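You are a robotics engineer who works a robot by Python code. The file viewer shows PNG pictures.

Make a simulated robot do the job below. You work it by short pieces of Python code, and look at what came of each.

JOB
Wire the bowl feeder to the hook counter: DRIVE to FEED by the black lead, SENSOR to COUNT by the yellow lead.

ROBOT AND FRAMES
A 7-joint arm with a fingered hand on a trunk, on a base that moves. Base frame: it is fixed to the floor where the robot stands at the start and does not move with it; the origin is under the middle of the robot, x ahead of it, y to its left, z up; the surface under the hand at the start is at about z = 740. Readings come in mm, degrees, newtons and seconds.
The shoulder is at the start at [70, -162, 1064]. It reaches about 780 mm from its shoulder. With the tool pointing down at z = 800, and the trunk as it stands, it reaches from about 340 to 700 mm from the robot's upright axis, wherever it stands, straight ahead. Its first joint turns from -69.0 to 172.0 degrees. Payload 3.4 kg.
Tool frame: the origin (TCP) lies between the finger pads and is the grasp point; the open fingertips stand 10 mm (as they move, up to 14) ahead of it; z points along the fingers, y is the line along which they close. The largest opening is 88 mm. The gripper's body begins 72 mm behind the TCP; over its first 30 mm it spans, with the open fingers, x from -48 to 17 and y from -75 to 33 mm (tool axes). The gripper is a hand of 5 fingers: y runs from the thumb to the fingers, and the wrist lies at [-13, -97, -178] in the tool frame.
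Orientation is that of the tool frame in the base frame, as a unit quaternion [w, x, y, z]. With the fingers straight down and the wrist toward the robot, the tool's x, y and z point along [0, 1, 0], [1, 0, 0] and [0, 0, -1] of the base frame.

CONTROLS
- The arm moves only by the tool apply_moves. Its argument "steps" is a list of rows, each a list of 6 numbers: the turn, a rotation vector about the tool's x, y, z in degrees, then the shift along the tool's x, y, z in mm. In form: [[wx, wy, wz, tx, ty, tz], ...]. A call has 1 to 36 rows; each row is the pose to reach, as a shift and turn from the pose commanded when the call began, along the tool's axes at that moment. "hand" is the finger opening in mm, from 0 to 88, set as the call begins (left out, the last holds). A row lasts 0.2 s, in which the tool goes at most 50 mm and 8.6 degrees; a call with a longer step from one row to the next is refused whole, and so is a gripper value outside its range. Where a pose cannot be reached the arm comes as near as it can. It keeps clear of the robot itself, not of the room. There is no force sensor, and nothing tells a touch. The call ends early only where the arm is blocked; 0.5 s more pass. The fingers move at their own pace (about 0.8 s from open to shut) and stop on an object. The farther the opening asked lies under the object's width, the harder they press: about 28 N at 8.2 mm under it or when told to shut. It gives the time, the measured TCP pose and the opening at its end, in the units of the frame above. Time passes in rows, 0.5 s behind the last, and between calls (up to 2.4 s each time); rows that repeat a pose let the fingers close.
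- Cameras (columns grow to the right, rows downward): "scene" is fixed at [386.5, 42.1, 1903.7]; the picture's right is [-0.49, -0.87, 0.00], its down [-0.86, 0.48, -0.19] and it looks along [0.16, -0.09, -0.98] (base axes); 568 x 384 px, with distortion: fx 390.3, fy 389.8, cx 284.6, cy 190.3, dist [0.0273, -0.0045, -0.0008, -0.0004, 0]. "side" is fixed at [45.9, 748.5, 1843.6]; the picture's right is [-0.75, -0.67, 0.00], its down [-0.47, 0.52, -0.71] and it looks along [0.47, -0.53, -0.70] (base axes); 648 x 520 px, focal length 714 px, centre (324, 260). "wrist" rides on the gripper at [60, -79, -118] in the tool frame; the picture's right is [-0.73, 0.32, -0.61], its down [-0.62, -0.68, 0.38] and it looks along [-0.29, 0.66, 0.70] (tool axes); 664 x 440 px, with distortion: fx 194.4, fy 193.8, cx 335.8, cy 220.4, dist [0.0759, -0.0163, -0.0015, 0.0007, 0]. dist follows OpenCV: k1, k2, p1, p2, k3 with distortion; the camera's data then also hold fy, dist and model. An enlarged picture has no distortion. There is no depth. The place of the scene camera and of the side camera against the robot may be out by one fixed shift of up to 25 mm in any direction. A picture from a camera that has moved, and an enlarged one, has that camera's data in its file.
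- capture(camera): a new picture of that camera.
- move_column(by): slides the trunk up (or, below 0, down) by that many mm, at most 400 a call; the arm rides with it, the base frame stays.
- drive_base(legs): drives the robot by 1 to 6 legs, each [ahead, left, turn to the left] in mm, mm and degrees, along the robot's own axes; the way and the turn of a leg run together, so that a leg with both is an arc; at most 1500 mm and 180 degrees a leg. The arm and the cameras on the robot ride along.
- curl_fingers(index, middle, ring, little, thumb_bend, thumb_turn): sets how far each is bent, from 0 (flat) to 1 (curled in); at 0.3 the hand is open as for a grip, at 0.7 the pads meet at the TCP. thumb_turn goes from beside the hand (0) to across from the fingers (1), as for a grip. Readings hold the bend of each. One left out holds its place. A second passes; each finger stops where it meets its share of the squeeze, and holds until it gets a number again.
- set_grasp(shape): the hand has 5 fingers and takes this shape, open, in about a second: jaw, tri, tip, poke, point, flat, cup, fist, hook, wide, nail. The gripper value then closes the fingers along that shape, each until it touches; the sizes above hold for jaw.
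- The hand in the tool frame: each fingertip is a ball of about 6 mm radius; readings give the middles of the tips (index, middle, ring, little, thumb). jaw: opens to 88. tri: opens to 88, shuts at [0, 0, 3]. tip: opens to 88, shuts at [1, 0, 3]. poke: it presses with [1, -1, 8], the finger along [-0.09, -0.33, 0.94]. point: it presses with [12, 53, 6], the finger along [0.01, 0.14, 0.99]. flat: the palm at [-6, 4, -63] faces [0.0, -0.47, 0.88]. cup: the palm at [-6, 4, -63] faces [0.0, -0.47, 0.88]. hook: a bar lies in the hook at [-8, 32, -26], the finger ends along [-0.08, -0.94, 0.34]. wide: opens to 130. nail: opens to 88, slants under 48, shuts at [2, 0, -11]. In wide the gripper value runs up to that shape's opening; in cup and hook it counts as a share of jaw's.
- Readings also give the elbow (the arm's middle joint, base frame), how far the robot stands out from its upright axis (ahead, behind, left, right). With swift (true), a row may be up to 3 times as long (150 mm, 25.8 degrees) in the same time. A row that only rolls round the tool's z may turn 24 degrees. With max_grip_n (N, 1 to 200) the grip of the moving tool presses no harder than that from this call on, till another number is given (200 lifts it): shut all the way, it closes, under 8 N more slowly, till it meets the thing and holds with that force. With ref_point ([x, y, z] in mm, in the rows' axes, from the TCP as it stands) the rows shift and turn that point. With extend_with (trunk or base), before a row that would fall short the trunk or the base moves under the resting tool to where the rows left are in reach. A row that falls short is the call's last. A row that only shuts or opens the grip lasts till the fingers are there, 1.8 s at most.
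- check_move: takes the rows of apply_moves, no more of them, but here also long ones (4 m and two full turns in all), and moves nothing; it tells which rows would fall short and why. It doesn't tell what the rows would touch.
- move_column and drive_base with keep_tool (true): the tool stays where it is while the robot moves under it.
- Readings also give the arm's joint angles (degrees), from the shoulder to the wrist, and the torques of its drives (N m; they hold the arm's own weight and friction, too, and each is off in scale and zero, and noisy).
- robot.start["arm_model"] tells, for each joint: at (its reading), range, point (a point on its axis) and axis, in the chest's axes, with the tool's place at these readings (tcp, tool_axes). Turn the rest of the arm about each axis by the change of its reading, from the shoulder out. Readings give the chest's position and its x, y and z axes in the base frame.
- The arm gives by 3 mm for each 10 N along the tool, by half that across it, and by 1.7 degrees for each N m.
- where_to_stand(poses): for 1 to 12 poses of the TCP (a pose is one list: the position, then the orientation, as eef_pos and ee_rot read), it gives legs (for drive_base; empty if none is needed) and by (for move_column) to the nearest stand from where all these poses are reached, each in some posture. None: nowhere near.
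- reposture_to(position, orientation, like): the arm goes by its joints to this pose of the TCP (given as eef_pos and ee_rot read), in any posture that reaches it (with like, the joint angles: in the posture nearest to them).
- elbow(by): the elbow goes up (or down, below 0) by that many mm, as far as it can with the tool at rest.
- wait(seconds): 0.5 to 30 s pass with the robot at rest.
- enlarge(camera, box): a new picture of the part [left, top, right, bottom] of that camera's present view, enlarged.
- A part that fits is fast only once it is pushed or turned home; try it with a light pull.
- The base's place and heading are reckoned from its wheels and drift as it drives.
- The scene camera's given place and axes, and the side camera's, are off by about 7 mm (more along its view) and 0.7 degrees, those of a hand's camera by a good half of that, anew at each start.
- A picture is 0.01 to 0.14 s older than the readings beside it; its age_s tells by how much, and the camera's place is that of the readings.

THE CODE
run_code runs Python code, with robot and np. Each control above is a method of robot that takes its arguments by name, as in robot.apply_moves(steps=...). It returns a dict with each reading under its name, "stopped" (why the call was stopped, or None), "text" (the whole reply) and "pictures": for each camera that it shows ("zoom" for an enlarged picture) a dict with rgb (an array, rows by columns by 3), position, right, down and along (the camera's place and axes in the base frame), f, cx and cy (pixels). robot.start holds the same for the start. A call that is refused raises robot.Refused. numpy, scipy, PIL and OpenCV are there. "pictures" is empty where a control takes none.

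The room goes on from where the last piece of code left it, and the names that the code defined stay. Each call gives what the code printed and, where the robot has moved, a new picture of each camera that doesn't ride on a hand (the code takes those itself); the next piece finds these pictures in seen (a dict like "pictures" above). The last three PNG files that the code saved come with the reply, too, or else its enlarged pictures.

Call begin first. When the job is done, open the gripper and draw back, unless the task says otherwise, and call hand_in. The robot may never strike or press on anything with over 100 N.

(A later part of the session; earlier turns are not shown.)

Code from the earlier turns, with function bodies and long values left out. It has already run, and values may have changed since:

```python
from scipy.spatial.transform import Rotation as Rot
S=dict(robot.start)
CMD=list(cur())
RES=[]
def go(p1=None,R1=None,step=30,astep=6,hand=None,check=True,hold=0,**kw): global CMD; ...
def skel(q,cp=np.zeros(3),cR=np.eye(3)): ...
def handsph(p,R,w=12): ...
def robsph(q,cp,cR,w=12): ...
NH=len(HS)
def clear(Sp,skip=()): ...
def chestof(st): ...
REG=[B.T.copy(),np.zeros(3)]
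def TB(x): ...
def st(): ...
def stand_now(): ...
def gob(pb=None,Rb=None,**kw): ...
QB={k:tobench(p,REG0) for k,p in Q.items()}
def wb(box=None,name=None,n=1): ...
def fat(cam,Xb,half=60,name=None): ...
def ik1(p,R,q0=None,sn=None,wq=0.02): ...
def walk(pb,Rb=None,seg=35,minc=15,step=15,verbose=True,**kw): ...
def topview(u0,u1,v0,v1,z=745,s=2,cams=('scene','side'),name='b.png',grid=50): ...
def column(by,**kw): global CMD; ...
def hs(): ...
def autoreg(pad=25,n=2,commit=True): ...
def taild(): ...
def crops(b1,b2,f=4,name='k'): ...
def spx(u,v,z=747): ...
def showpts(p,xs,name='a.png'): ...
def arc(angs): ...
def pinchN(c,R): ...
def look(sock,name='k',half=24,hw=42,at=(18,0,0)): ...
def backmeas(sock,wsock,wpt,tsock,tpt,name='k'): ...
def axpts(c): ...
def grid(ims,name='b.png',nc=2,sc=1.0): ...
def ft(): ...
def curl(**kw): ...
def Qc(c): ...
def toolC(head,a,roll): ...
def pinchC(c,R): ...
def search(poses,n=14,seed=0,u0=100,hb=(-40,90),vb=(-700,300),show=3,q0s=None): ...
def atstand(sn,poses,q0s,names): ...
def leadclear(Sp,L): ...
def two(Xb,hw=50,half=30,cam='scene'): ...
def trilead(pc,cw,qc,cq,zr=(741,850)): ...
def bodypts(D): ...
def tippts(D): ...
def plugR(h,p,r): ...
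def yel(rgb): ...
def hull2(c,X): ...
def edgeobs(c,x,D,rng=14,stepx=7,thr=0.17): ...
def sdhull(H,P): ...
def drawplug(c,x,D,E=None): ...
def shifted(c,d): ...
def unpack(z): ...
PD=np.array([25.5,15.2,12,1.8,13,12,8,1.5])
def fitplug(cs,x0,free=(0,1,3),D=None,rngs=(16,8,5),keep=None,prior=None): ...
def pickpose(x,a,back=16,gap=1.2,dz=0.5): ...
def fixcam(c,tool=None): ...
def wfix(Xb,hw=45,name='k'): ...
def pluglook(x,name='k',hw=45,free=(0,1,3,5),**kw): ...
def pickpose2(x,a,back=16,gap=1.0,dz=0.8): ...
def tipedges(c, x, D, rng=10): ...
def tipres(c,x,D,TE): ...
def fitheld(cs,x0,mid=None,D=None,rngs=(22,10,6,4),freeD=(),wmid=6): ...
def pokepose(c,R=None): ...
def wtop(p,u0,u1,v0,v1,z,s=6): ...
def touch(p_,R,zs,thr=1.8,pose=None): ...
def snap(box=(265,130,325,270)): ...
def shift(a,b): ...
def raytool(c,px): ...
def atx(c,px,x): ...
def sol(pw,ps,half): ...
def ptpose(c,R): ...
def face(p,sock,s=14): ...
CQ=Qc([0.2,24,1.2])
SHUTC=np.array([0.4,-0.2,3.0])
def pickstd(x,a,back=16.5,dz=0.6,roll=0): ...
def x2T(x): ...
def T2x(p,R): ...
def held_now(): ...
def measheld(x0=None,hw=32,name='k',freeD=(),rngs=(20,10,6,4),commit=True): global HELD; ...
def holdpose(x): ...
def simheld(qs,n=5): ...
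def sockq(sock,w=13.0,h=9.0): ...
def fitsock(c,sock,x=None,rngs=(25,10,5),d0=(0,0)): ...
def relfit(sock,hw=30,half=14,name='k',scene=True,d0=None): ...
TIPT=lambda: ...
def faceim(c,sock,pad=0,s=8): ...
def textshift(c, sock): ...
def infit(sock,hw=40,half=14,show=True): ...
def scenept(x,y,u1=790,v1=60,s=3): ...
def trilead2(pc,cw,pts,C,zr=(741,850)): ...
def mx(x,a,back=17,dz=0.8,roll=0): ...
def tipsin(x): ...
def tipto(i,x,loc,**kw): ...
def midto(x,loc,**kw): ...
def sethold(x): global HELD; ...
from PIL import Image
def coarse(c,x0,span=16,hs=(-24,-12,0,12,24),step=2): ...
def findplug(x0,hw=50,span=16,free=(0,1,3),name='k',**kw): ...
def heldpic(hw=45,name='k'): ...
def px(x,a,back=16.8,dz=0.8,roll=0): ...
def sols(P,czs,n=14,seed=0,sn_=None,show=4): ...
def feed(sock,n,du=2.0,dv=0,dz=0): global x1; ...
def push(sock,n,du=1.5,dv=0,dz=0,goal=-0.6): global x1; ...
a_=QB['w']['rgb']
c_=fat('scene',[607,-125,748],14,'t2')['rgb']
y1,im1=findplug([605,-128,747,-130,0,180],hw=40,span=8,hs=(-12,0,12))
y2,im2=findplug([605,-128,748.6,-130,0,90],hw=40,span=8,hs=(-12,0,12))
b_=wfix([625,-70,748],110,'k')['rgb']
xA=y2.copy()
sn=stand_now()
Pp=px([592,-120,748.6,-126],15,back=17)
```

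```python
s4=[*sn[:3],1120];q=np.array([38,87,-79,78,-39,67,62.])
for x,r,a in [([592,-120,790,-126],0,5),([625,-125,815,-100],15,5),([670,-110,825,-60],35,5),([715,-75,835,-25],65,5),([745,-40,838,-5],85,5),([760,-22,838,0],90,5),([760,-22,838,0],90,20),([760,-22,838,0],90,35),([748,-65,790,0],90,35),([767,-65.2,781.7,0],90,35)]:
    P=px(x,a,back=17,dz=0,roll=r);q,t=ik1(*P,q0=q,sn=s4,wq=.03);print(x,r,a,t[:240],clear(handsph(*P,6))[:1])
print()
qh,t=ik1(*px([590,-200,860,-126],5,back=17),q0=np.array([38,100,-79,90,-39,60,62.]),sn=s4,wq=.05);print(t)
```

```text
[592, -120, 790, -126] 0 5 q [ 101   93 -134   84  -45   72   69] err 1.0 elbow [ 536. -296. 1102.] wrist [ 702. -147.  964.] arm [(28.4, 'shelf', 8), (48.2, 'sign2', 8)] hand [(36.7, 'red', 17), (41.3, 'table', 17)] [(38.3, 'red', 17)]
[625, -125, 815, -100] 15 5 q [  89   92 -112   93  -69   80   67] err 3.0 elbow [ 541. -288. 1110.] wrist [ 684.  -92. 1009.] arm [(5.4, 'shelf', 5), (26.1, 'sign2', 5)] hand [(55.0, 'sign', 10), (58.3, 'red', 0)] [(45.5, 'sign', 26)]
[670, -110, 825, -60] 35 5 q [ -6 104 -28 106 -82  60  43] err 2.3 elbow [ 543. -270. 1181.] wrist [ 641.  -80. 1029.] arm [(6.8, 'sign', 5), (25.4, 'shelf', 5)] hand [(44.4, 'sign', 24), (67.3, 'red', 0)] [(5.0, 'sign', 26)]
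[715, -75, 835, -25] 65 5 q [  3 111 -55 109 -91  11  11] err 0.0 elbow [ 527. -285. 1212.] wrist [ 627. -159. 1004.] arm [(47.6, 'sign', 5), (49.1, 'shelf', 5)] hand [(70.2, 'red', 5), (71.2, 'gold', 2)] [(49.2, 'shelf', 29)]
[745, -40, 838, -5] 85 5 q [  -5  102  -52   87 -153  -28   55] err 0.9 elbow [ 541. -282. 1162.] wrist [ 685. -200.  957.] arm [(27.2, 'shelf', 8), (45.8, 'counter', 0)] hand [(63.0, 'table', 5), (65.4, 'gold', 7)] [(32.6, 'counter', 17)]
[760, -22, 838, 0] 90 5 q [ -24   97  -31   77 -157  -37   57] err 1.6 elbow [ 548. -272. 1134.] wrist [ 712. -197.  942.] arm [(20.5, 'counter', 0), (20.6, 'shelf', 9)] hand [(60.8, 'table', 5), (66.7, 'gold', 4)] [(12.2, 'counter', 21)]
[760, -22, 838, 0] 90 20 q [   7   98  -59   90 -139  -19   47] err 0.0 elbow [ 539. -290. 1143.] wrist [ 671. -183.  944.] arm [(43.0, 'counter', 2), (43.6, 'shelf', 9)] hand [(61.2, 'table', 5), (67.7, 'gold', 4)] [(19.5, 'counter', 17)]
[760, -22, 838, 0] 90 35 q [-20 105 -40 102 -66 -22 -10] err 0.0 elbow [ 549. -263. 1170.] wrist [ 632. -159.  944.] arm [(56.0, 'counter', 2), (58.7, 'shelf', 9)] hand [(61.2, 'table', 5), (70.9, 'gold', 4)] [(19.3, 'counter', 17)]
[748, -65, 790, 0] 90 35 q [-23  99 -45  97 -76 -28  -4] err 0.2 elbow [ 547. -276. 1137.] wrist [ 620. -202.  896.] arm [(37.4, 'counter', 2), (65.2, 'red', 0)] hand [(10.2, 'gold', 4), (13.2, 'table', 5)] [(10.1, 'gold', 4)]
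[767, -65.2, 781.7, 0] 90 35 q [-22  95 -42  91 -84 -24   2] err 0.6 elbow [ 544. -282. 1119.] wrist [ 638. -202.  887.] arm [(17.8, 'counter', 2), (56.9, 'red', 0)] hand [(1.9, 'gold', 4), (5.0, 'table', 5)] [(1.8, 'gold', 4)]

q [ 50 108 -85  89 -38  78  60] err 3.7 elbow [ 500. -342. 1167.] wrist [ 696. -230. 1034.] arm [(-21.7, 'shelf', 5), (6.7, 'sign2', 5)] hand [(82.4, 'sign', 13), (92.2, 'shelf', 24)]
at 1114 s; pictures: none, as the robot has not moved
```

```python
from scipy.spatial.transform import Slerp
def pathtest(pts,Rs,q,s4,n=10,show=True):
    pts=np.array(pts,float);out=[];ts=np.linspace(0,1,len(pts));sl=Slerp(np.linspace(0,1,len(Rs)),Rot.from_matrix(Rs))
    for t in np.linspace(0,1,n):
        c=np.array([np.interp(t,ts,pts[:,k]) for k in range(3)]);R=sl(t).as_matrix();p=pinchC(c,R);q,_=ik1(p,R,q0=q,sn=s4,wq=.04);Sp,tc,tR=robsph(q,*chestof(s4));out.append((p,R,q))
        d=R@CQ@[np.cos(np.radians(AA)),0,np.sin(np.radians(AA))];tail=c-17*d
        if show: print(np.round(c),'q',np.round(q).astype(int),'e%.0f'%np.linalg.norm(tc-p),'wr',np.round(skel(q,*chestof(s4))[0][5]),'dir',np.round(d,2),'reach %.0f'%np.linalg.norm(tail-[732,114,782]),clear(Sp[NH-5:])[:1],clear(Sp[:NH-5])[:1])
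    return out
AA=5
Ra=px([0,0,0,-126],AA)[1];Rb=px([0,0,0,5],AA,roll=88)[1]
o=pathtest([(600,-106,765),(620,-95,790),(650,-80,800),(690,-65,815),(730,-40,838)],[Ra,Rb],np.array([38,87,-79,78,-39,67,62.]),s4,11)
```

```text
[ 600. -106.  765.] q [ 33  90 -72  81 -40  67  63] e0 wr [ 701. -146.  939.] dir [-0.59 -0.81  0.  ] reach 240 [(37.4, 'shelf', 9)] [(15.9, 'red', 17)]
[ 608. -102.  775.] q [  87   94 -121   88  -49   65   58] e0 wr [ 687. -142.  960.] dir [-0.43 -0.89 -0.16] reach 232 [(37.2, 'shelf', 8)] [(25.1, 'red', 17)]
[616. -97. 785.] q [ 107  100 -133   94  -62   66   54] e0 wr [ 672. -143.  977.] dir [-0.23 -0.93 -0.3 ] reach 225 [(39.7, 'shelf', 5)] [(35.5, 'table', 0)]
[626. -92. 792.] q [ 112  104 -133   99  -70   66   46] e0 wr [ 660. -148.  987.] dir [-0.01 -0.92 -0.4 ] reach 218 [(37.2, 'shelf', 5)] [(40.3, 'foot', 0)]
[638. -86. 796.] q [ 113  107 -132  101  -75   63   35] e0 wr [ 652. -155.  989.] dir [ 0.21 -0.86 -0.46] reach 211 [(40.5, 'shelf', 5)] [(40.9, 'foot', 0)]
[650. -80. 800.] q [ 114  110 -132  102  -78   60   22] e0 wr [ 647. -165.  987.] dir [ 0.43 -0.76 -0.49] reach 204 [(45.3, 'shelf', 5)] [(42.7, 'foot', 0)]
[666. -74. 806.] q [ 117  113 -133  101  -79   57    6] e0 wr [ 650. -178.  983.] dir [ 0.63 -0.62 -0.46] reach 196 [(46.5, 'shelf', 5)] [(49.3, 'red', 2)]
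[682. -68. 812.] q [ 115  112 -133   97  -73   51  -14] e0 wr [ 658. -191.  975.] dir [ 0.79 -0.46 -0.4 ] reach 189 [(41.0, 'counter', 2)] [(48.9, 'red', 2)]
[698. -60. 820.] q [ 110  109 -133   92  -61   44  -38] e0 wr [ 672. -201.  967.] dir [ 0.91 -0.28 -0.3 ] reach 181 [(35.3, 'counter', 2)] [(52.8, 'table', 2)]
[714. -50. 829.] q [ 104  104 -133   85  -40   40  -68] e0 wr [ 692. -208.  959.] dir [ 0.98 -0.09 -0.16] reach 173 [(39.4, 'counter', 2)] [(42.0, 'counter', 23)]
[730. -40. 838.] q [  98   97 -134   76  -16   42 -100] e1 wr [ 716. -212.  950.] dir [1.   0.09 0.  ] reach 166 [(24.3, 'counter', 0)] [(18.6, 'counter', 21)]
at 1114 s; pictures: none, as the robot has not moved
```

```python
go(hand=22,hold=1,check=False)
column(150,keep_tool=True)
sn=stand_now();R0=REG[0]@CMD[1];c0=TB(CMD[0])+R0@SHUTC
o=pathtest([c0,(612,-165,825),(605,-145,800),(598,-138,780)],[R0,Ra],np.array(S['joint angles']),sn,9)
```

```text
tcp [ 617.9 -186.2  841.6] res [-0.3  0.5  0.4  0.  -0.  -0.1] w 20.4 J [  96  138 -117  115  -84   44  -64] elbow [ 354. -441. 1084.] cz 1119.4 | arm [(83.3, 'shelf', 2), (112.8, 'sign2', 2)] hand [(71.2, 'silver', 2), (72.8, 'red', 0)]
[ 620. -184.  841.] q [  83  133 -116  113  -74   32  -69] e0 wr [ 564. -309.  994.] dir [0.98 0.05 0.22] reach 330 [(83.1, 'shelf', 2)] [(71.2, 'silver', 5)]
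[ 617. -177.  835.] q [  76  129 -112  118  -87   34  -35] e0 wr [ 561. -278. 1005.] dir [ 0.98 -0.19  0.05] reach 321 [(84.0, 'shelf', 2)] [(70.3, 'red', 0)]
[ 614. -170.  829.] q [  73  125 -108  121  -91   41   -8] e0 wr [ 567. -246. 1014.] dir [ 0.89 -0.44 -0.1 ] reach 311 [(85.5, 'shelf', 4)] [(65.8, 'red', 0)]
[ 611. -162.  822.] q [  71  120 -104  119  -88   49   11] e0 wr [ 581. -217. 1018.] dir [ 0.73 -0.65 -0.21] reach 300 [(84.5, 'shelf', 4)] [(61.4, 'red', 0)]
[ 608. -155.  812.] q [  70  114 -102  115  -82   56   26] e0 wr [ 602. -193. 1014.] dir [ 0.49 -0.83 -0.27] reach 289 [(66.8, 'shelf', 5)] [(55.8, 'red', 0)]
[ 606. -148.  803.] q [  70  108 -101  109  -73   61   38] e0 wr [ 627. -174. 1006.] dir [ 0.22 -0.93 -0.28] reach 279 [(48.2, 'shelf', 5)] [(50.9, 'red', 0)]
[ 603. -143.  795.] q [  79  104 -108  101  -66   67   49] e0 wr [ 653. -167.  993.] dir [-0.08 -0.97 -0.24] reach 273 [(36.6, 'shelf', 5)] [(43.6, 'red', 17)]
[ 601. -141.  788.] q [  84  100 -115   92  -56   70   57] e1 wr [ 678. -169.  975.] dir [-0.35 -0.93 -0.14] reach 270 [(36.8, 'shelf', 7)] [(34.9, 'red', 17)]
[ 598. -138.  780.] q [  93   96 -128   83  -45   72   64] e0 wr [ 699. -178.  954.] dir [-0.59 -0.81  0.  ] reach 269 [(36.9, 'shelf', 8)] [(27.9, 'red', 17)]
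at 1118 s; pictures: scene, side
```

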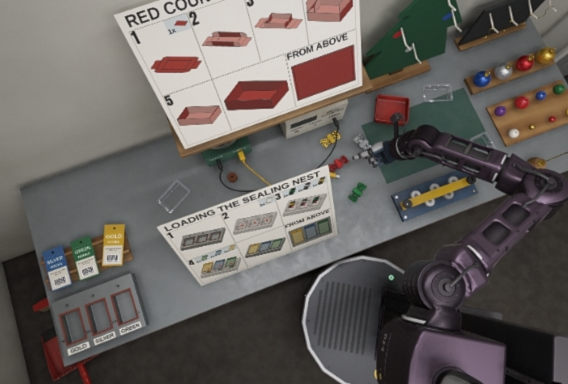

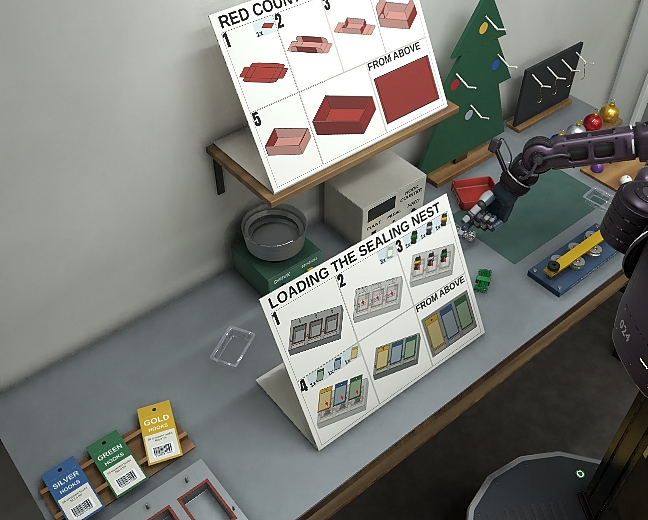

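```python
def follow(o,minc=18,step=10):
    for p,R,q in o:
        walk(p,R,step=step,minc=minc,verbose=False);c=clear(robsph(np.array(S['joint angles']),*chestof(stand_now()))[0][NH-5:])[0]
        print(np.round(S['joint angles']).astype(int),c)
        if c[0]<minc: raise RuntimeError('near')
    st()
follow(o[1:])
xA,im=findplug(xA,hw=45,span=4,hs=(-6,0,6));wb(None,'w',1);grid([im,QB['w']['rgb']],'a.png',1)
```

```text
[  86  132 -115  119  -92   41  -33] (83.8, 'shelf', 2)
[  82  127 -112  122  -95   47   -7] (86.5, 'shelf', 2)
[  78  122 -106  121  -91   55   12] (86.1, 'shelf', 4)
[  77  116 -104  117  -84   60   28] (71.1, 'shelf', 5)
[  79  110 -106  111  -76   64   41] (51.9, 'shelf', 5)
[  78  105 -107  103  -66   67   51] (38.3, 'shelf', 5)
[  76  100 -109   94  -55   69   58] (37.1, 'shelf', 7)
[  75   97 -111   86  -43   70   64] (36.8, 'shelf', 8)
tcp [ 599.9 -136.8  781.5] res [ 1.6  0.4 -1.4 -0.1 -0.3  0.1] w 20.4 J [  75   97 -111   86  -43   70   64] elbow [ 531. -313. 1105.] cz 1113.2 | arm [(34.8, 'shelf', 8), (57.0, 'sign2', 8)] hand [(26.4, 'red', 17), (31.7, 'table', 17)]
score 0.01 plug [ 607.1 -126.9  748.6 -120.     0.    90. ] tips [ 10.5  30.1  18.5  14.2  28.9 -16.6]
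at 1131 s; pictures: scene, side, a.png
```

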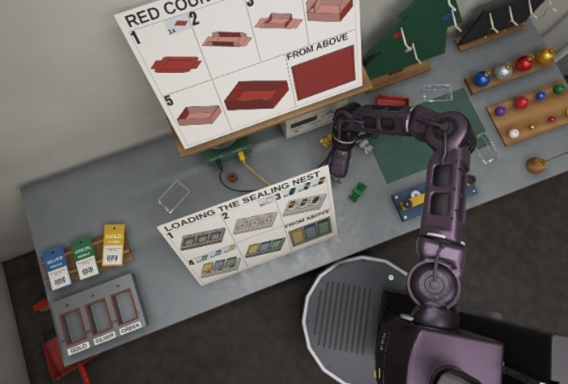

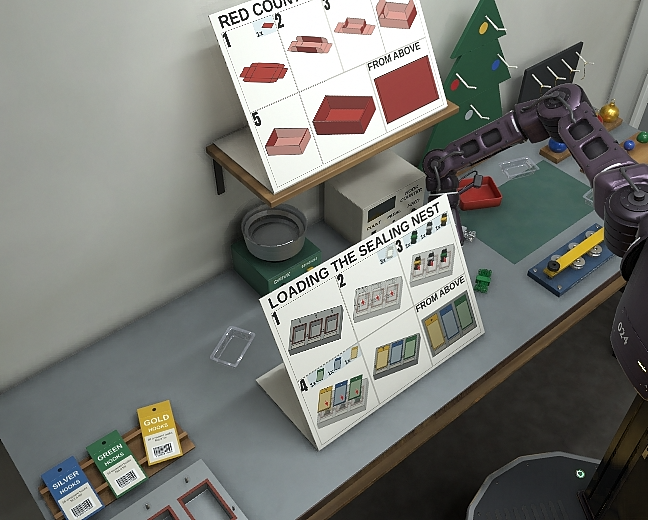

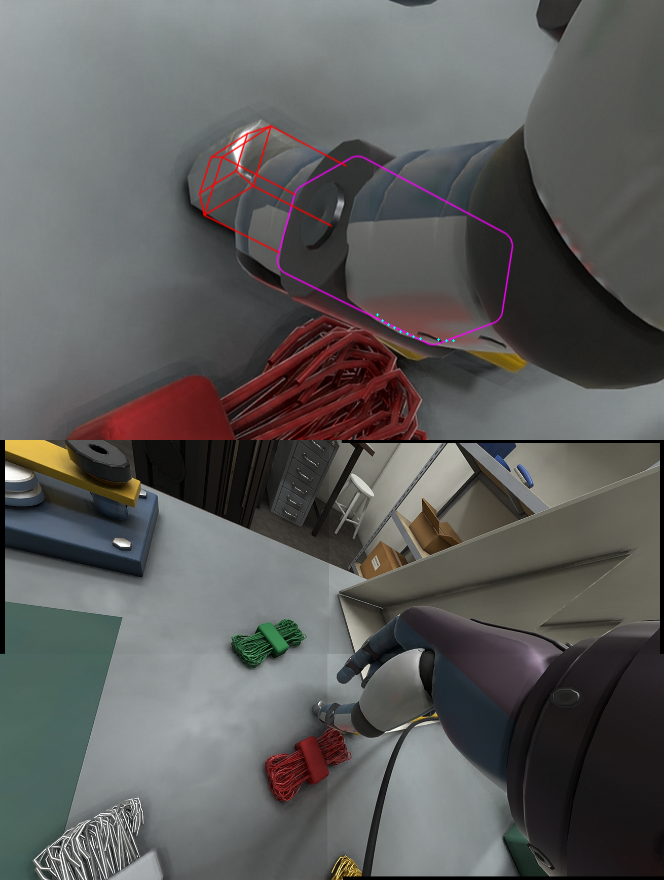

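```python
xA=y2.copy();go(hand=15,hold=3,check=False)
midto(xA,[7.5,18,0],step=6,hold=1);im1=drawplug(wfix(xA[:3],40,'k'),xA,PD);print(np.round(tipsin(xA),1))
midto(xA,[7.5,9,0.5],step=4);midto(xA,[7.5,2,0.5],step=3,hold=1);print(np.round(tipsin(xA),1),np.round(RES[-1][:3],1));im2=drawplug(wfix(xA[:3],40,'k'),xA,PD);grid([im1,im2],'a.png',1);st()
```

```text
[[  8.7  19.7  14.5]
 [  8.4  18.8 -12.6]]
[[  8.2   1.2  13.1]
 [  8.    0.3 -13.9]] [ 1.   0.8 -1. ]
tcp [ 601.  -135.1  751.5] res [ 1.   0.8 -1.   0.1 -0.1  0.2] w 16.3 J [  72   92 -115   82  -39   66   59] elbow [ 542. -295. 1097.] cz 1113.2 | arm [(40.3, 'counter', 5), (45.7, 'shelf', 9)] hand [(1.4, 'table', 17), (4.3, 'red', 17)]
at 1136 s; pictures: scene, side, a.png
```

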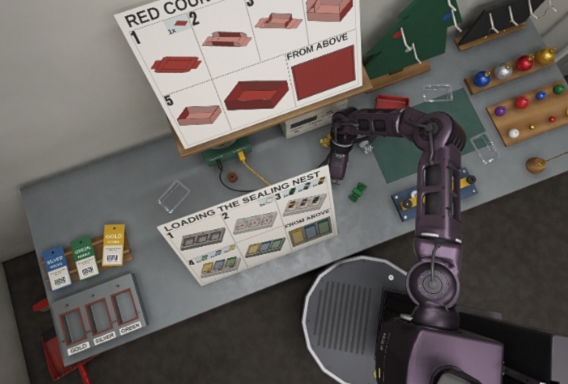

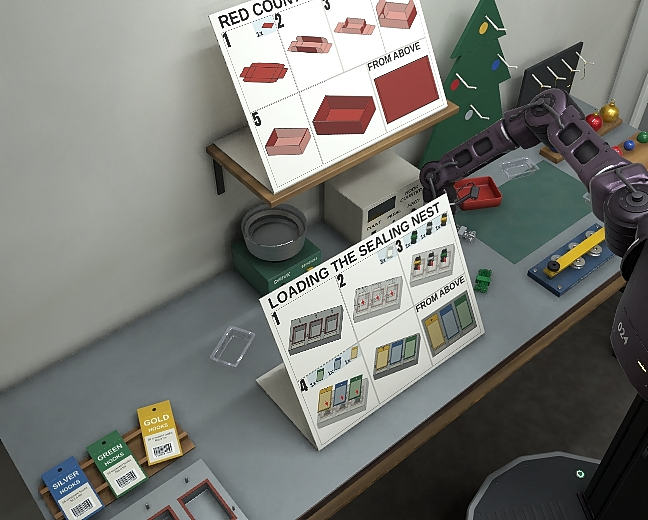

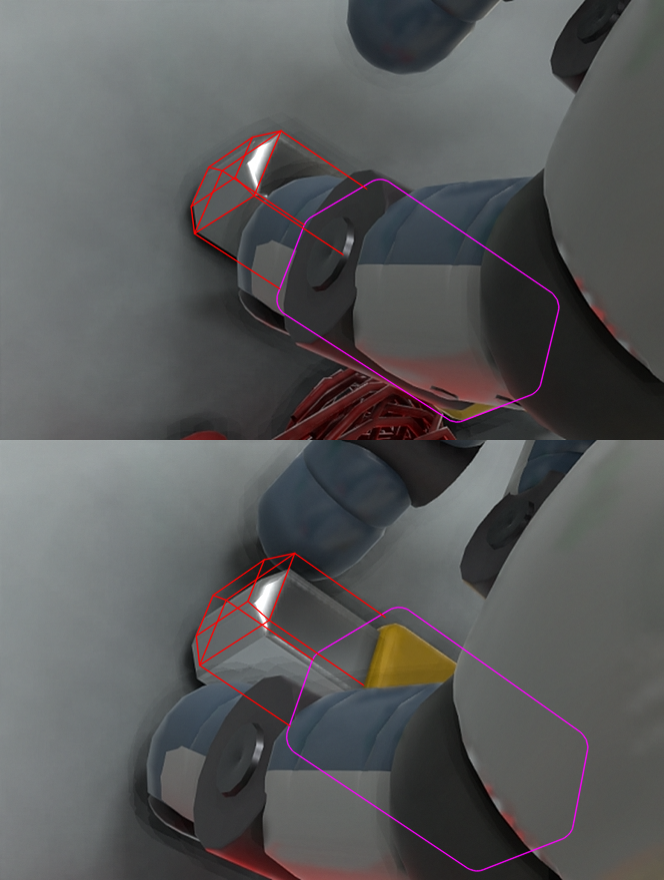

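```python
go(hand=0,max_grip_n=8,hold=7,check=False);print(np.round(tipsin(xA),1));sethold(xA)
R0=REG[0]@CMD[1];gob(TB(CMD[0])+[0,0,2],R0,step=2)
xt=held_now();xt[:3]+=[-17,8,0];xt[3]+=5;gob(*holdpose(xt),step=4,hold=1);ims=[heldpic()]
gob(TB(CMD[0])+[0,0,-1.5],REG[0]@CMD[1],step=2);xt=held_now();go(hand=24,hold=4,check=False)
xt[2]=748.6;xt[4:]=[0,90];gob(TB(CMD[0])+[0,0,20],REG[0]@CMD[1],step=5)
midto(xt,[-22,20,0],step=6,hold=1)
xA,im=findplug(xt,hw=45,span=8,hs=(-10,0,10));ims.append(im);grid(ims,'a.png',1);st()
```

```text
[[ 9.1  0.9  8.5]
 [ 8.   0.6 -7.8]]
score 0.78 plug [ 588.8 -119.4  748.6 -130.5    0.    90. ] tips [-17.   20.2  24.4 -22.   19.6 -12.5]
tcp [ 596.7 -100.2  771.2] res [-0.3 -0.3  0.5  0.2  0.1 -0.1] w 26.0 J [  73   90 -109   84  -44   70   64] elbow [ 549. -282. 1096.] cz 1113.2 | arm [(36.4, 'shelf', 9), (53.1, 'counter', 5)] hand [(18.4, 'red', 17), (20.0, 'table', 17)]
at 1146 s; pictures: scene, side, a.png
```

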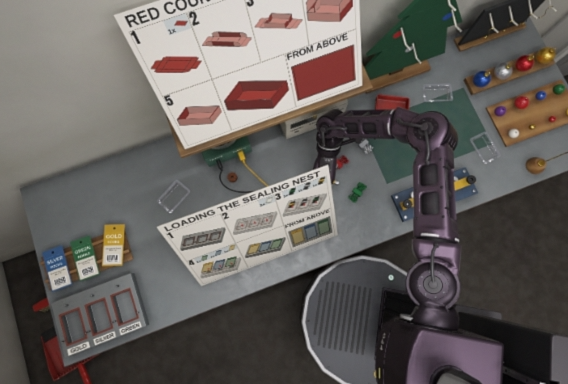

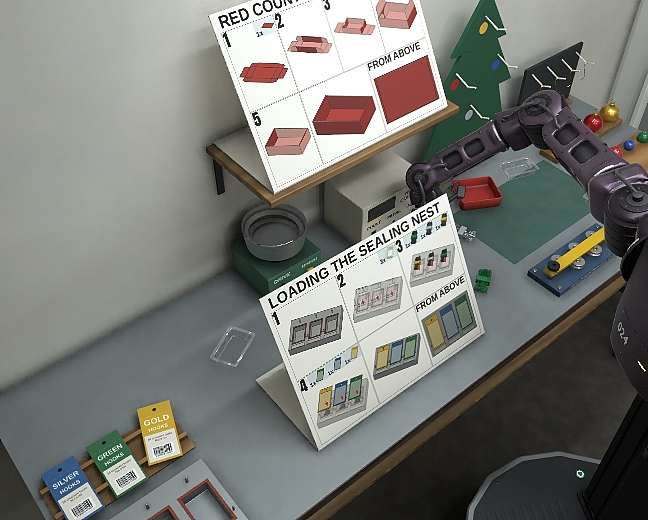

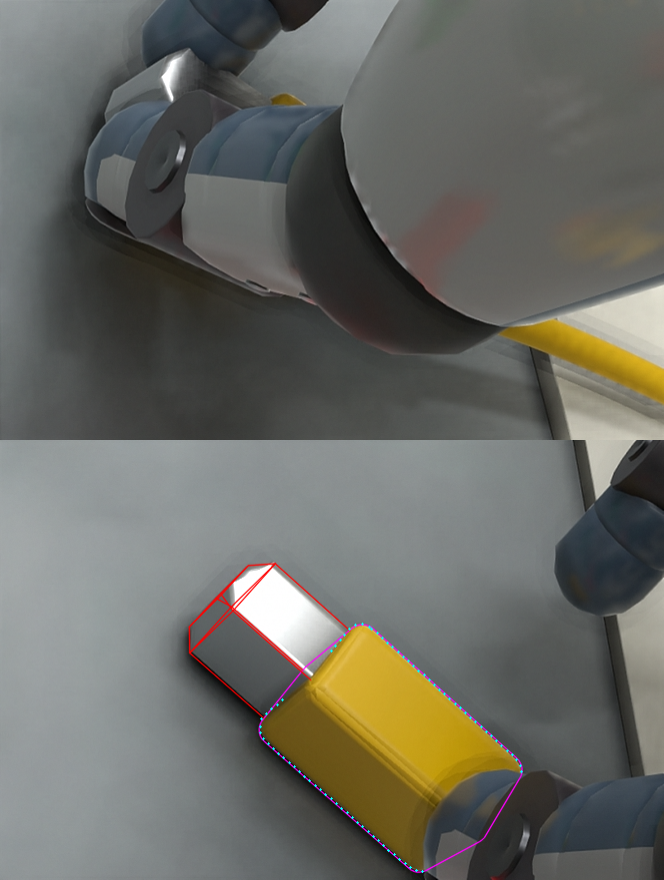

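```python
sn=stand_now()
for a in (10,16,22,28):
    for dz in (20,0):
        P=px(xA+[0,0,dz,-2,0,0],a,back=17);print(a,dz,ik1(*P,wq=.05)[1][:260])
```

```text
10 20 q [  73   90 -111   81  -39   69   72] err 0.4 elbow [ 544. -282. 1096.] wrist [ 706. -147.  940.] arm [(35.8, 'shelf', 9), (47.3, 'counter', 5)] hand [(19.0, 'red', 17), (21.0, 'table', 17)]
10 0 q [  67   88 -109   78  -36   67   68] err 0.3 elbow [ 548. -271. 1090.] wrist [ 706. -147.  921.] arm [(33.4, 'counter', 5), (43.0, 'shelf', 10)] hand [(1.4, 'table', 17), (8.5, 'red', 17)]
16 20 q [ 54  87 -91  76 -41  75  76] err 0.6 elbow [ 549. -268. 1086.] wrist [ 718. -134.  935.] arm [(34.7, 'shelf', 10), (36.5, 'counter', 5)] hand [(19.1, 'red', 17), (21.1, 'table', 17)]
16 0 q [  69   84 -111   73  -37   72   72] err 0.8 elbow [ 554. -255. 1083.] wrist [ 717. -134.  916.] arm [(22.3, 'counter', 5), (39.8, 'shelf', 10)] hand [(1.6, 'table', 17), (9.0, 'red', 17)]
22 20 q [ 60  83 -97  71 -41  80  79] err 1.0 elbow [ 555. -251. 1078.] wrist [ 728. -122.  929.] arm [(25.3, 'counter', 5), (33.0, 'shelf', 10)] hand [(19.6, 'red', 17), (21.3, 'table', 17)]
22 0 q [  72   80 -116   68  -35   77   74] err 1.5 elbow [ 560. -236. 1078.] wrist [ 727. -122.  910.] arm [(10.7, 'counter', 5), (37.0, 'shelf', 11)] hand [(1.8, 'table', 17), (9.6, 'red', 17)]
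28 20 q [  87   77 -134   67  -31   81   77] err 2.4 elbow [ 566. -220. 1089.] wrist [ 736. -110.  921.] arm [(14.6, 'counter', 5), (23.6, 'shelf', 10)] hand [(20.2, 'red', 17), (21.1, 'table', 17)]
28 0 q [  75   76 -124   63  -32   81   75] err 2.3 elbow [ 566. -213. 1073.] wrist [ 737. -110.  902.] arm [(-1.3, 'counter', 5), (34.0, 'shelf', 11)] hand [(2.1, 'table', 17), (10.3, 'red', 17)]
at 1146 s; pictures: none, as the robot has not moved
```

```python
go(hand=20,hold=2,check=False)
walk(*px(xA+[0,0,18,-2,0,0],12,back=17),step=6,minc=18)
midto(xA,[-17.5,11,0],step=5,hold=1);y,im1=findplug(xA,hw=40,span=2,hs=(0,));xA=(xA+y)/2
midto(xA,[-17.5,5,0],step=4);midto(xA,[-17.5,0.8,0],step=3,hold=1);y,im2=findplug(xA,hw=40,span=2,hs=(0,));print(np.round(tipsin(xA),1),np.round(RES[-1][:3],1));grid([im1,im2],'a.png',1);st()
```

```text
tcp [ 600.3 -106.2  770.1] res [-0.7 -0.1 -0.1 -0.1  0.1 -0.1] w 19.3 J [  71   89 -110   80  -40   70   74] elbow [ 550. -280. 1094.] cz 1113.2 | arm [(34.3, 'shelf', 9), (42.6, 'counter', 5)] hand [(16.2, 'red', 17), (19.9, 'table', 17)]
score 0.70 plug [ 589.6 -119.4  748.6 -131.3    0.    90. ] tips [-17.9  12.   16.6 -17.1   9.9 -14.9]
score 0.74 plug [ 590.  -120.1  748.6 -131.6    0.    90. ] tips [-18.1  -0.1  17.5 -17.2  -1.7 -14.7]
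[[-18.3  -0.1  16.2]
 [-17.   -1.7 -16. ]] [1.1 0.3 1.1]
tcp [ 601.2 -105.2  749.9] res [ 1.1  0.3  1.1 -0.  -0.  -0.2] w 19.8 J [  69   87 -111   78  -37   68   70] elbow [ 554. -269. 1087.] cz 1113.3 | arm [(29.2, 'counter', 5), (40.8, 'shelf', 10)] hand [(0.5, 'table', 17), (5.5, 'red', 17)]
at 1150 s; pictures: scene, side, a.png
```

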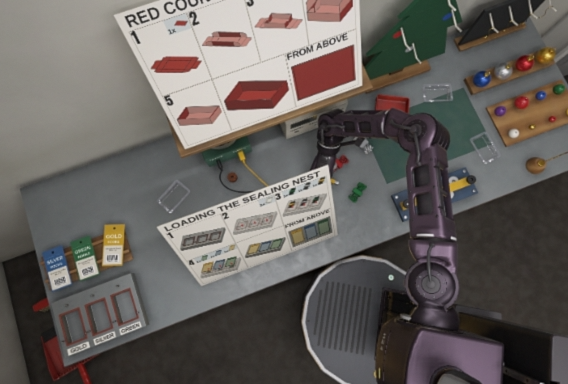

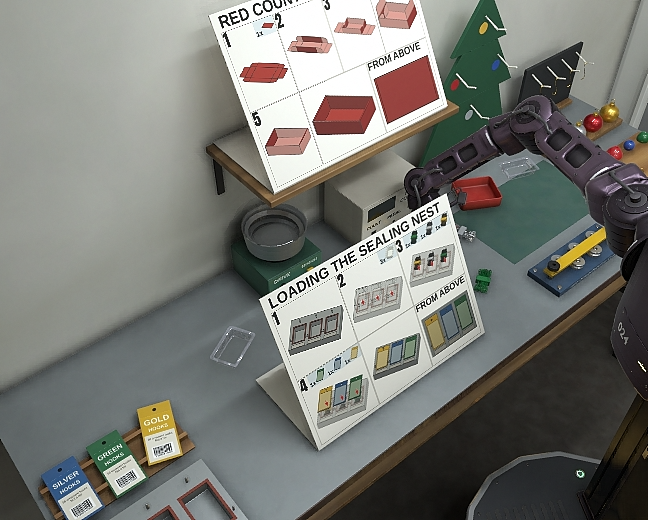

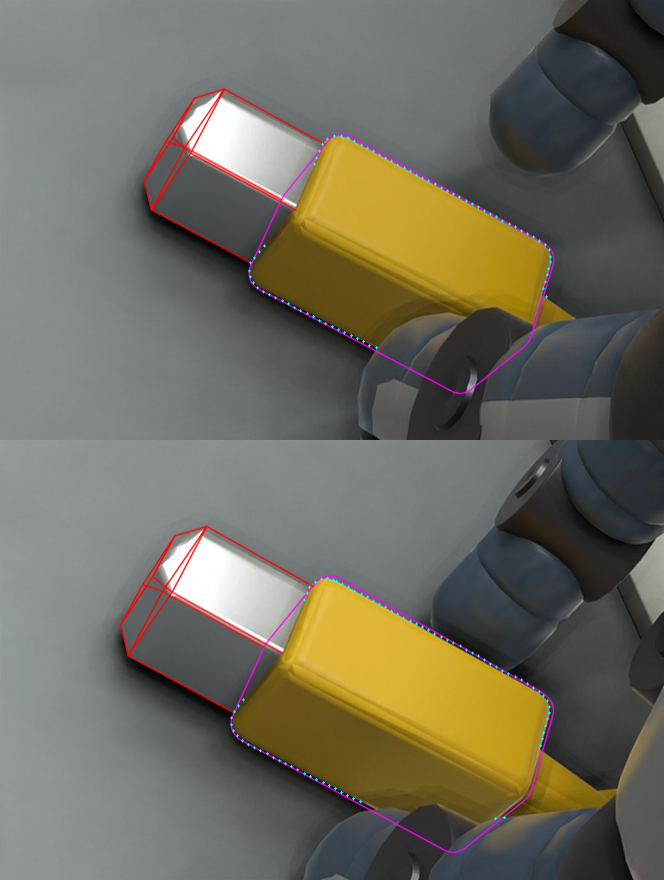

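```python
go(hand=0,max_grip_n=18,hold=7,check=False);print(np.round(tipsin(xA),1));sethold(xA)
gob(TB(CMD[0])+[2,3,16],REG[0]@CMD[1],step=4,hold=1)
x,im=measheld(hw=36);grid([im],'a.png',1);st()
AA=12;R0=REG[0]@CMD[1];c0=TB(CMD[0])+R0@SHUTC;Rb=px([0,0,0,8],AA,roll=88)[1]
o=pathtest([c0,(620,-90,795),(648,-75,810),(688,-62,822),(725,-40,835)],[R0,Rb],np.array(S['joint angles']),stand_now(),11)
```

```text
[[-17.6  -1.    7.9]
 [-16.7  -2.  -11.4]]
plug [ 591.2 -115.3  758.4 -134.7   -6.5   90.3] in tool [14.7 -0.6  9.3] a 18.6 yaw 0.6 tilt 2.7 tips [-15.3   1.3   8.7 -15.6   1.   -9.9] 
tcp [ 602.2 -103.3  764.4] res [ 0.  -0.6 -0.4 -0.  -0.  -0.2] w 5.0 J [  70   88 -109   79  -39   70   73] elbow [ 552. -275. 1092.] cz 1113.2 | arm [(35.2, 'shelf', 10), (38.1, 'counter', 5)] hand [(14.9, 'red', 17), (15.0, 'table', 17)]
[ 601. -103.  762.] q [ 54  88 -93  78 -39  70  73] e0 wr [ 711. -139.  932.] dir [-0.68 -0.74  0.  ] reach 238 [(37.5, 'counter', 5)] [(13.8, 'table', 17)]
[609. -98. 775.] q [ 101   92 -133   86  -50   68   68] e0 wr [ 695. -131.  958.] dir [-0.52 -0.84 -0.17] reach 228 [(35.0, 'shelf', 8)] [(26.3, 'red', 17)]
[616. -93. 788.] q [ 109   98 -133   94  -62   69   65] e1 wr [ 677. -129.  981.] dir [-0.31 -0.9  -0.32] reach 221 [(34.4, 'shelf', 5)] [(37.4, 'foot', 0)]
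[626. -87. 798.] q [ 110  102 -129  100  -71   68   58] e1 wr [ 661. -131.  995.] dir [-0.08 -0.9  -0.43] reach 215 [(29.8, 'shelf', 5)] [(43.8, 'foot', 0)]
[637. -81. 804.] q [ 113  106 -129  104  -78   66   47] e0 wr [ 649. -138. 1001.] dir [ 0.16 -0.85 -0.5 ] reach 208 [(33.8, 'shelf', 5)] [(46.7, 'sign', 22)]
[648. -75. 810.] q [ 114  110 -128  106  -83   63   35] e0 wr [ 640. -149. 1002.] dir [ 0.4  -0.75 -0.53] reach 202 [(40.4, 'shelf', 5)] [(48.7, 'sign', 22)]
[664. -70. 815.] q [ 115  112 -129  106  -84   59   19] e0 wr [ 640. -163.  996.] dir [ 0.61 -0.61 -0.5 ] reach 195 [(43.7, 'shelf', 5)] [(58.5, 'foot', 1)]
[680. -65. 820.] q [ 118  115 -131  103  -83   55    0] e0 wr [ 646. -179.  987.] dir [ 0.79 -0.44 -0.43] reach 189 [(46.1, 'shelf', 5)] [(59.1, 'red', 2)]
[695. -58. 825.] q [ 120  115 -133   98  -77   49  -22] e0 wr [ 657. -193.  975.] dir [ 0.91 -0.25 -0.32] reach 182 [(47.2, 'counter', 2)] [(58.3, 'table', 2)]
[710. -49. 830.] q [ 111  109 -133   91  -56   39  -52] e0 wr [ 675. -203.  961.] dir [ 0.98 -0.05 -0.17] reach 174 [(42.4, 'counter', 2)] [(48.4, 'counter', 17)]
[725. -40. 835.] q [ 100  101 -133   82  -25   37  -91] e0 wr [ 700. -211.  947.] dir [0.99 0.14 0.  ] reach 167 [(33.4, 'counter', 0)] [(29.1, 'counter', 21)]
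at 1154 s; pictures: scene, side, a.png
```

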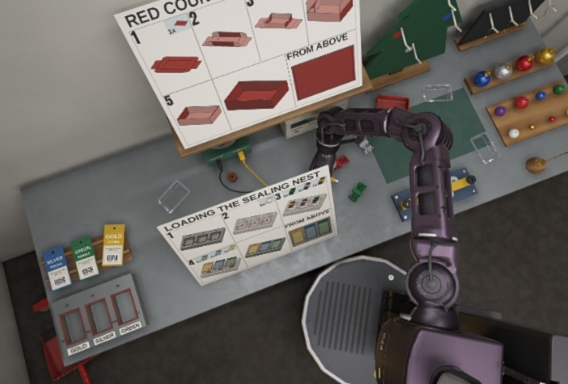

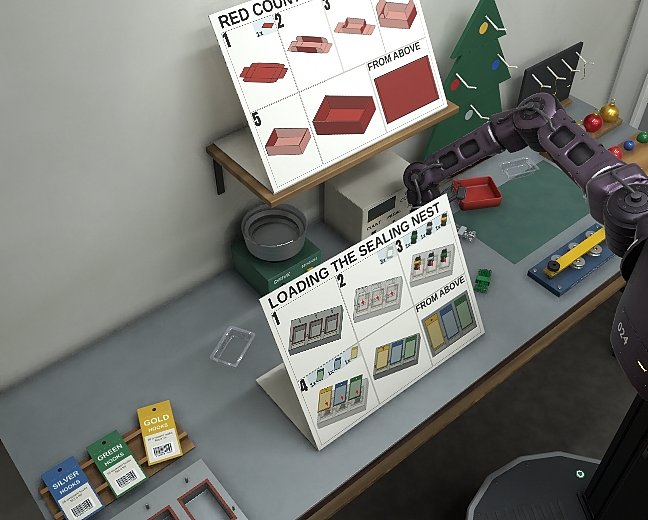

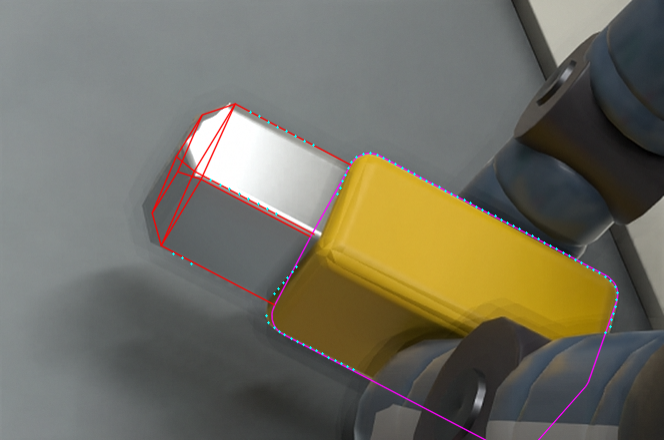

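```python
import inspect
st()
print(len(o)); 
for r in o: print(r)
```

```text
tcp [ 602.2 -103.3  764.4] res [ 0.  -0.6 -0.4 -0.  -0.  -0.2] w 5.0 J [  70   88 -109   79  -39   70   73] elbow [ 552. -275. 1092.] cz 1113.2 | arm [(35.2, 'shelf', 10), (38.1, 'counter', 5)] hand [(14.9, 'red', 17), (15.0, 'table', 17)]
11
(array([ 602.12, -102.64,  764.87]), array([[-0.67, -0.72, -0.18],
       [-0.71,  0.69, -0.12],
       [ 0.21,  0.05, -0.98]]), array([ 54.46,  87.6 , -93.13,  77.66, -39.32,  70.48,  72.62]))
(array([608.91, -97.46, 778.19]), array([[-0.54, -0.84,  0.  ],
       [-0.84,  0.54, -0.05],
       [ 0.04, -0.03, -1.  ]]), array([ 100.74,   92.29, -133.06,   86.17,  -49.81,   67.97,   68.48]))
(array([615.74, -92.41, 791.37]), array([[-0.37, -0.91,  0.17],
       [-0.92,  0.39,  0.06],
       [-0.12, -0.14, -0.98]]), array([ 109.33,   98.04, -133.32,   93.88,  -62.39,   68.76,   64.9 ]))
(array([624.55, -87.13, 800.84]), array([[-0.17, -0.94,  0.31],
       [-0.95,  0.23,  0.19],
       [-0.25, -0.27, -0.93]]), array([ 110.18,  102.22, -129.5 ,   99.8 ,  -71.04,   67.92,   57.54]))
(array([635.36, -81.61, 806.6 ]), array([[ 0.06, -0.91,  0.41],
       [-0.94,  0.09,  0.33],
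       [-0.34, -0.41, -0.85]]), array([ 112.97,  106.13, -129.09,  103.64,  -77.97,   66.32,   47.37]))
(array([646.31, -76.11, 812.26]), array([[ 0.29, -0.83,  0.47],
       [-0.87, -0.03,  0.49],
       [-0.39, -0.55, -0.74]]), array([ 113.58,  109.57, -128.15,  106.19,  -82.65,   62.94,   34.92]))
(array([662.21, -71.42, 816.64]), array([[ 0.51, -0.72,  0.48],
       [-0.76, -0.12,  0.63],
       [-0.4 , -0.69, -0.61]]), array([ 115.14,  112.31, -128.82,  105.6 ,  -84.44,   58.7 ,   18.98]))
(array([678.29, -66.69, 820.98]), array([[ 0.7 , -0.56,  0.44],
       [-0.62, -0.17,  0.77],
       [-0.36, -0.81, -0.47]]), array([ 118.28,  114.72, -130.81,  102.93,  -83.41,   54.65,    0.25]))
(array([693.92, -60.09, 825.51]), array([[ 0.85, -0.38,  0.35],
       [-0.45, -0.18,  0.88],
       [-0.27, -0.91, -0.33]]), array([ 119.75,  114.88, -133.1 ,   98.18,  -77.07,   49.28,  -21.67]))
(array([709.1 , -51.59, 830.25]), array([[ 0.95, -0.2 ,  0.23],
       [-0.26, -0.15,  0.95],
       [-0.15, -0.97, -0.2 ]]), array([ 110.94,  109.02, -133.34,   91.28,  -56.24,   39.41,  -52.06]))
(array([724.39, -42.97, 835.05]), array([[ 1.  , -0.01,  0.07],
       [-0.07, -0.08,  0.99],
       [-0.  , -1.  , -0.08]]), array([ 100.39,  101.19, -133.27,   81.91,  -24.57,   37.11,  -91.42]))
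at 1154 s; pictures: none, as the robot has not moved
```

```python
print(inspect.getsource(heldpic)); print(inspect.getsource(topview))
x,im=measheld(commit=False)
im=np.array(im) if not isinstance(im,np.ndarray) else im
topview(520,800,-260,160,760,2)
print(type(im))
```

```text
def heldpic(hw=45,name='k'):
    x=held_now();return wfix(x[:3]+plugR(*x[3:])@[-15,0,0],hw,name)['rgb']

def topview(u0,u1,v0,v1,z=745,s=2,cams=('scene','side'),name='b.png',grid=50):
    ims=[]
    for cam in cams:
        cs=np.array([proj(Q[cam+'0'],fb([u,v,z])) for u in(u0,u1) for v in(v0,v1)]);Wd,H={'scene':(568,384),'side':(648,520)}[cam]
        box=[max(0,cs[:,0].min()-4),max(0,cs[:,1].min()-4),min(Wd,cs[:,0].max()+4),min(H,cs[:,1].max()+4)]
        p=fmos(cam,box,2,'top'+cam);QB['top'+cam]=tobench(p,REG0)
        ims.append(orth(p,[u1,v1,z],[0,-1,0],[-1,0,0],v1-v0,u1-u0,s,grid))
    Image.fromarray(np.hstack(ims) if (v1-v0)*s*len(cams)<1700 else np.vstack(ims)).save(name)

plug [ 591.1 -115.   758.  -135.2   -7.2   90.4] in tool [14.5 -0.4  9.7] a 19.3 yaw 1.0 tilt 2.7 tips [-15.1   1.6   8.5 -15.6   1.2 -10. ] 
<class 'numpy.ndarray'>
at 1154 s; pictures: b.png
```

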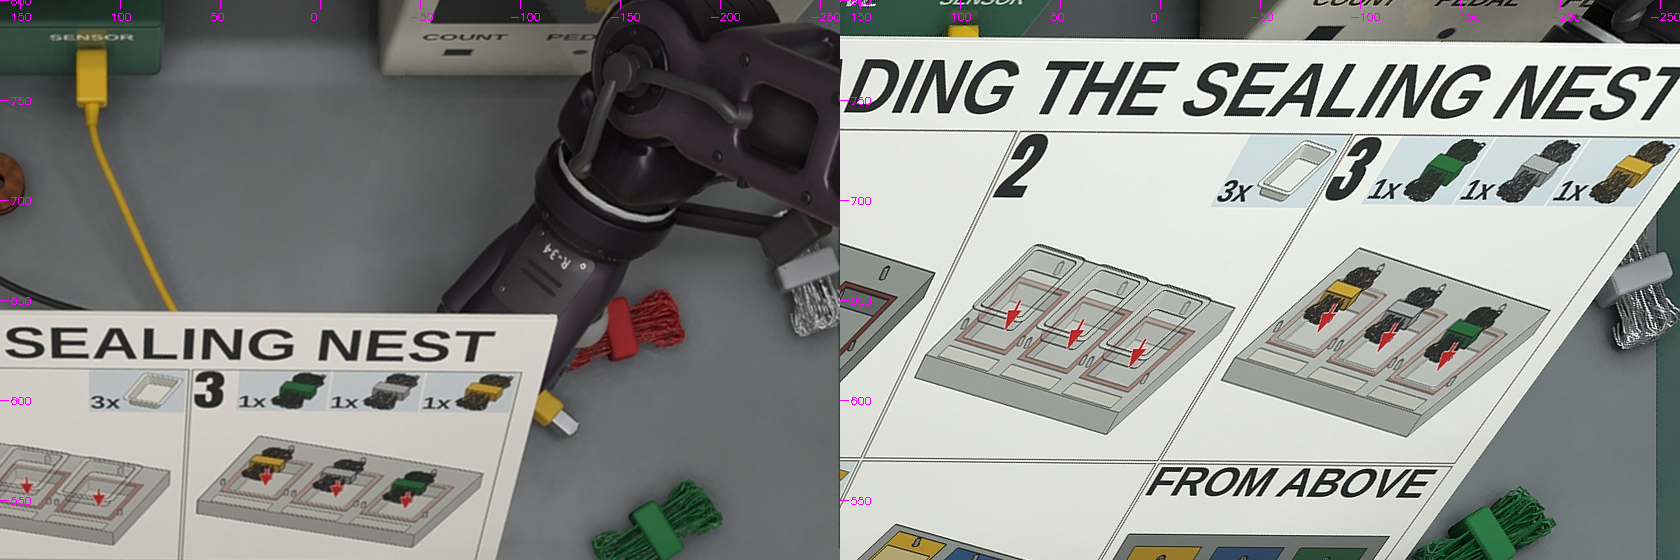

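```python
follow(o[1:5])
wb(None,'w',1)
x,im=measheld(commit=False)
Image.fromarray(im).save('c.png')
```

```text
[  72   92 -106   88  -49   67   69] (34.2, 'shelf', 8)
[  74   96 -103   96  -58   64   63] (33.4, 'shelf', 5)
[  74   99 -101  101  -64   60   55] (30.8, 'shelf', 5)
[  74  102 -100  105  -69   55   45] (36.1, 'sign', 5)
tcp [635.3 -80.9 806.2] res [ 0.   0.8 -0.4 -0.1  0.2  0.1] w 5.0 J [  74  102 -100  105  -69   55   45] elbow [ 518. -333. 1118.] cz 1113.2 | arm [(33.9, 'shelf', 5), (39.8, 'sign', 5)] hand [(46.0, 'sign', 22), (47.4, 'foot', 0)]
plug [640.2 -91.  792.8 -78.5 -37.4 122.5] in tool [14.4  0.1 10. ] a 18.8 yaw 1.8 tilt 2.7 tips [-15.1   2.1   8.2 -15.8   1.7 -10.3]
at 1161 s; pictures: scene, side, c.png
```

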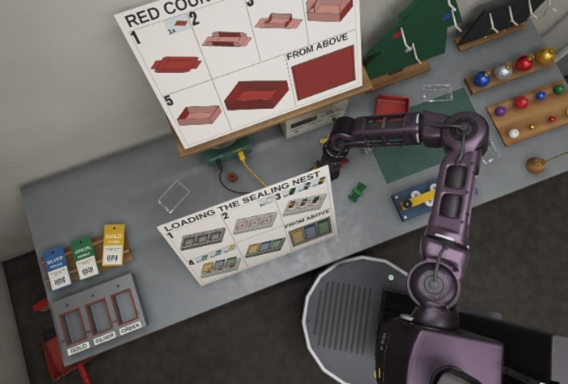

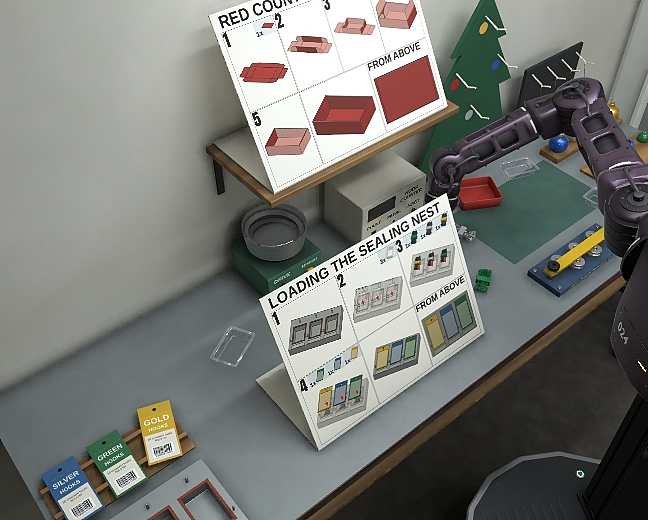

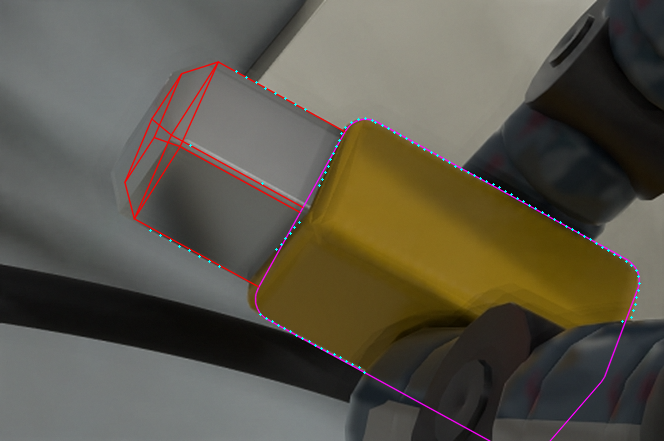

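```python
p=wb(None,'w',1)
Image.fromarray(QB['w']['rgb']).save('c.png')
```

```text
at 1161 s; pictures: c.png
```

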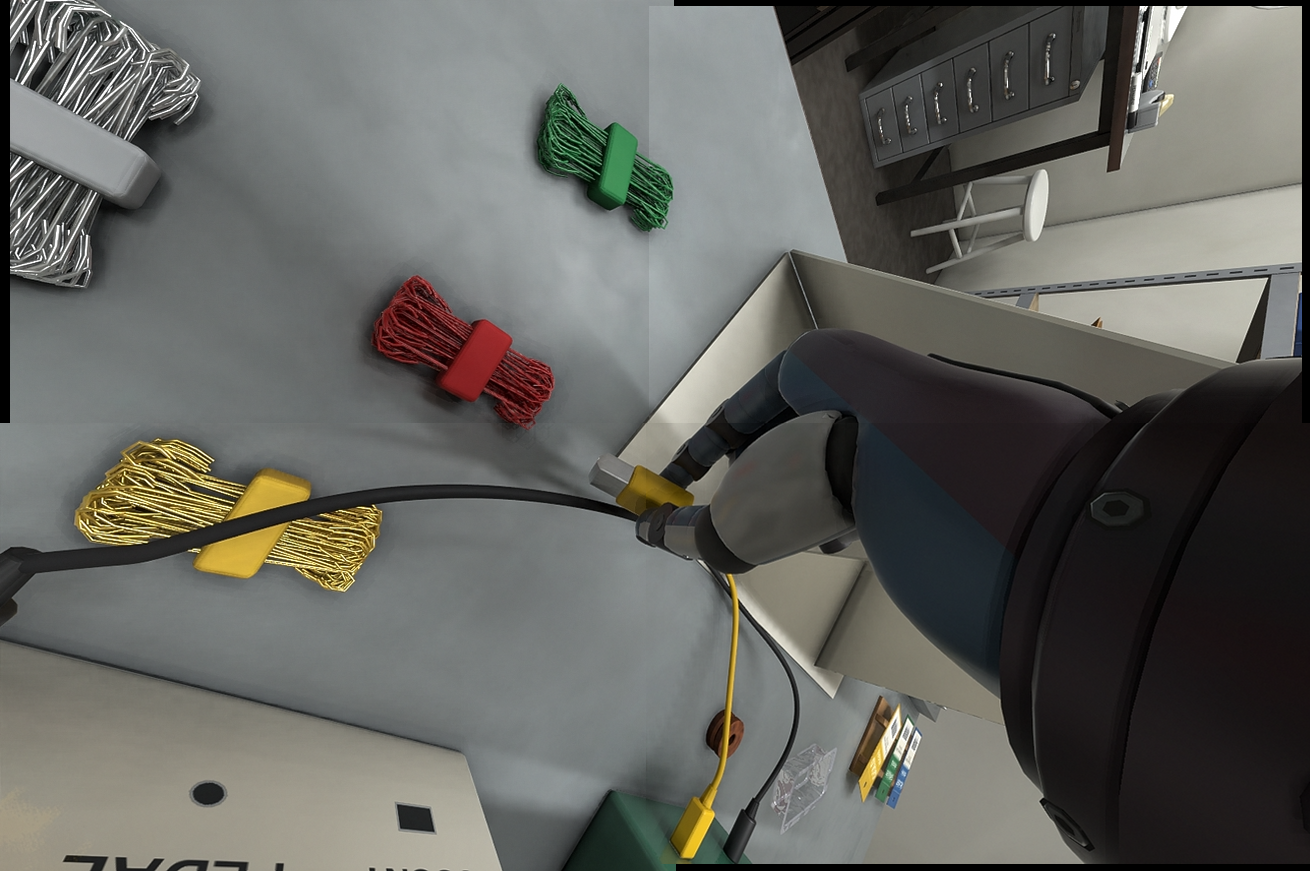

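```python
follow(o[5:9])
p=wb(None,'w',1)
Image.fromarray(QB['w']['rgb']).save('c.png')
```

```text
[  74  105 -101  108  -73   49   32] (39.8, 'sign', 1)
[  77  106 -105  107  -74   43   17] (46.6, 'shelf', 5)
[  80  107 -109  105  -69   37   -4] (48.5, 'shelf', 5)
[  87  107 -116  100  -60   34  -30] (49.4, 'shelf', 5)
tcp [694.8 -60.9 825.5] res [ 0.8 -0.9  0.   0.2  0.1  0.2] w 6.1 J [  87  107 -116  100  -60   34  -30] elbow [ 495. -357. 1102.] cz 1111.9 | arm [(48.1, 'counter', 2), (49.0, 'shelf', 5)] hand [(59.1, 'table', 2), (59.9, 'red', 3)]
at 1168 s; pictures: scene, side, c.png
```

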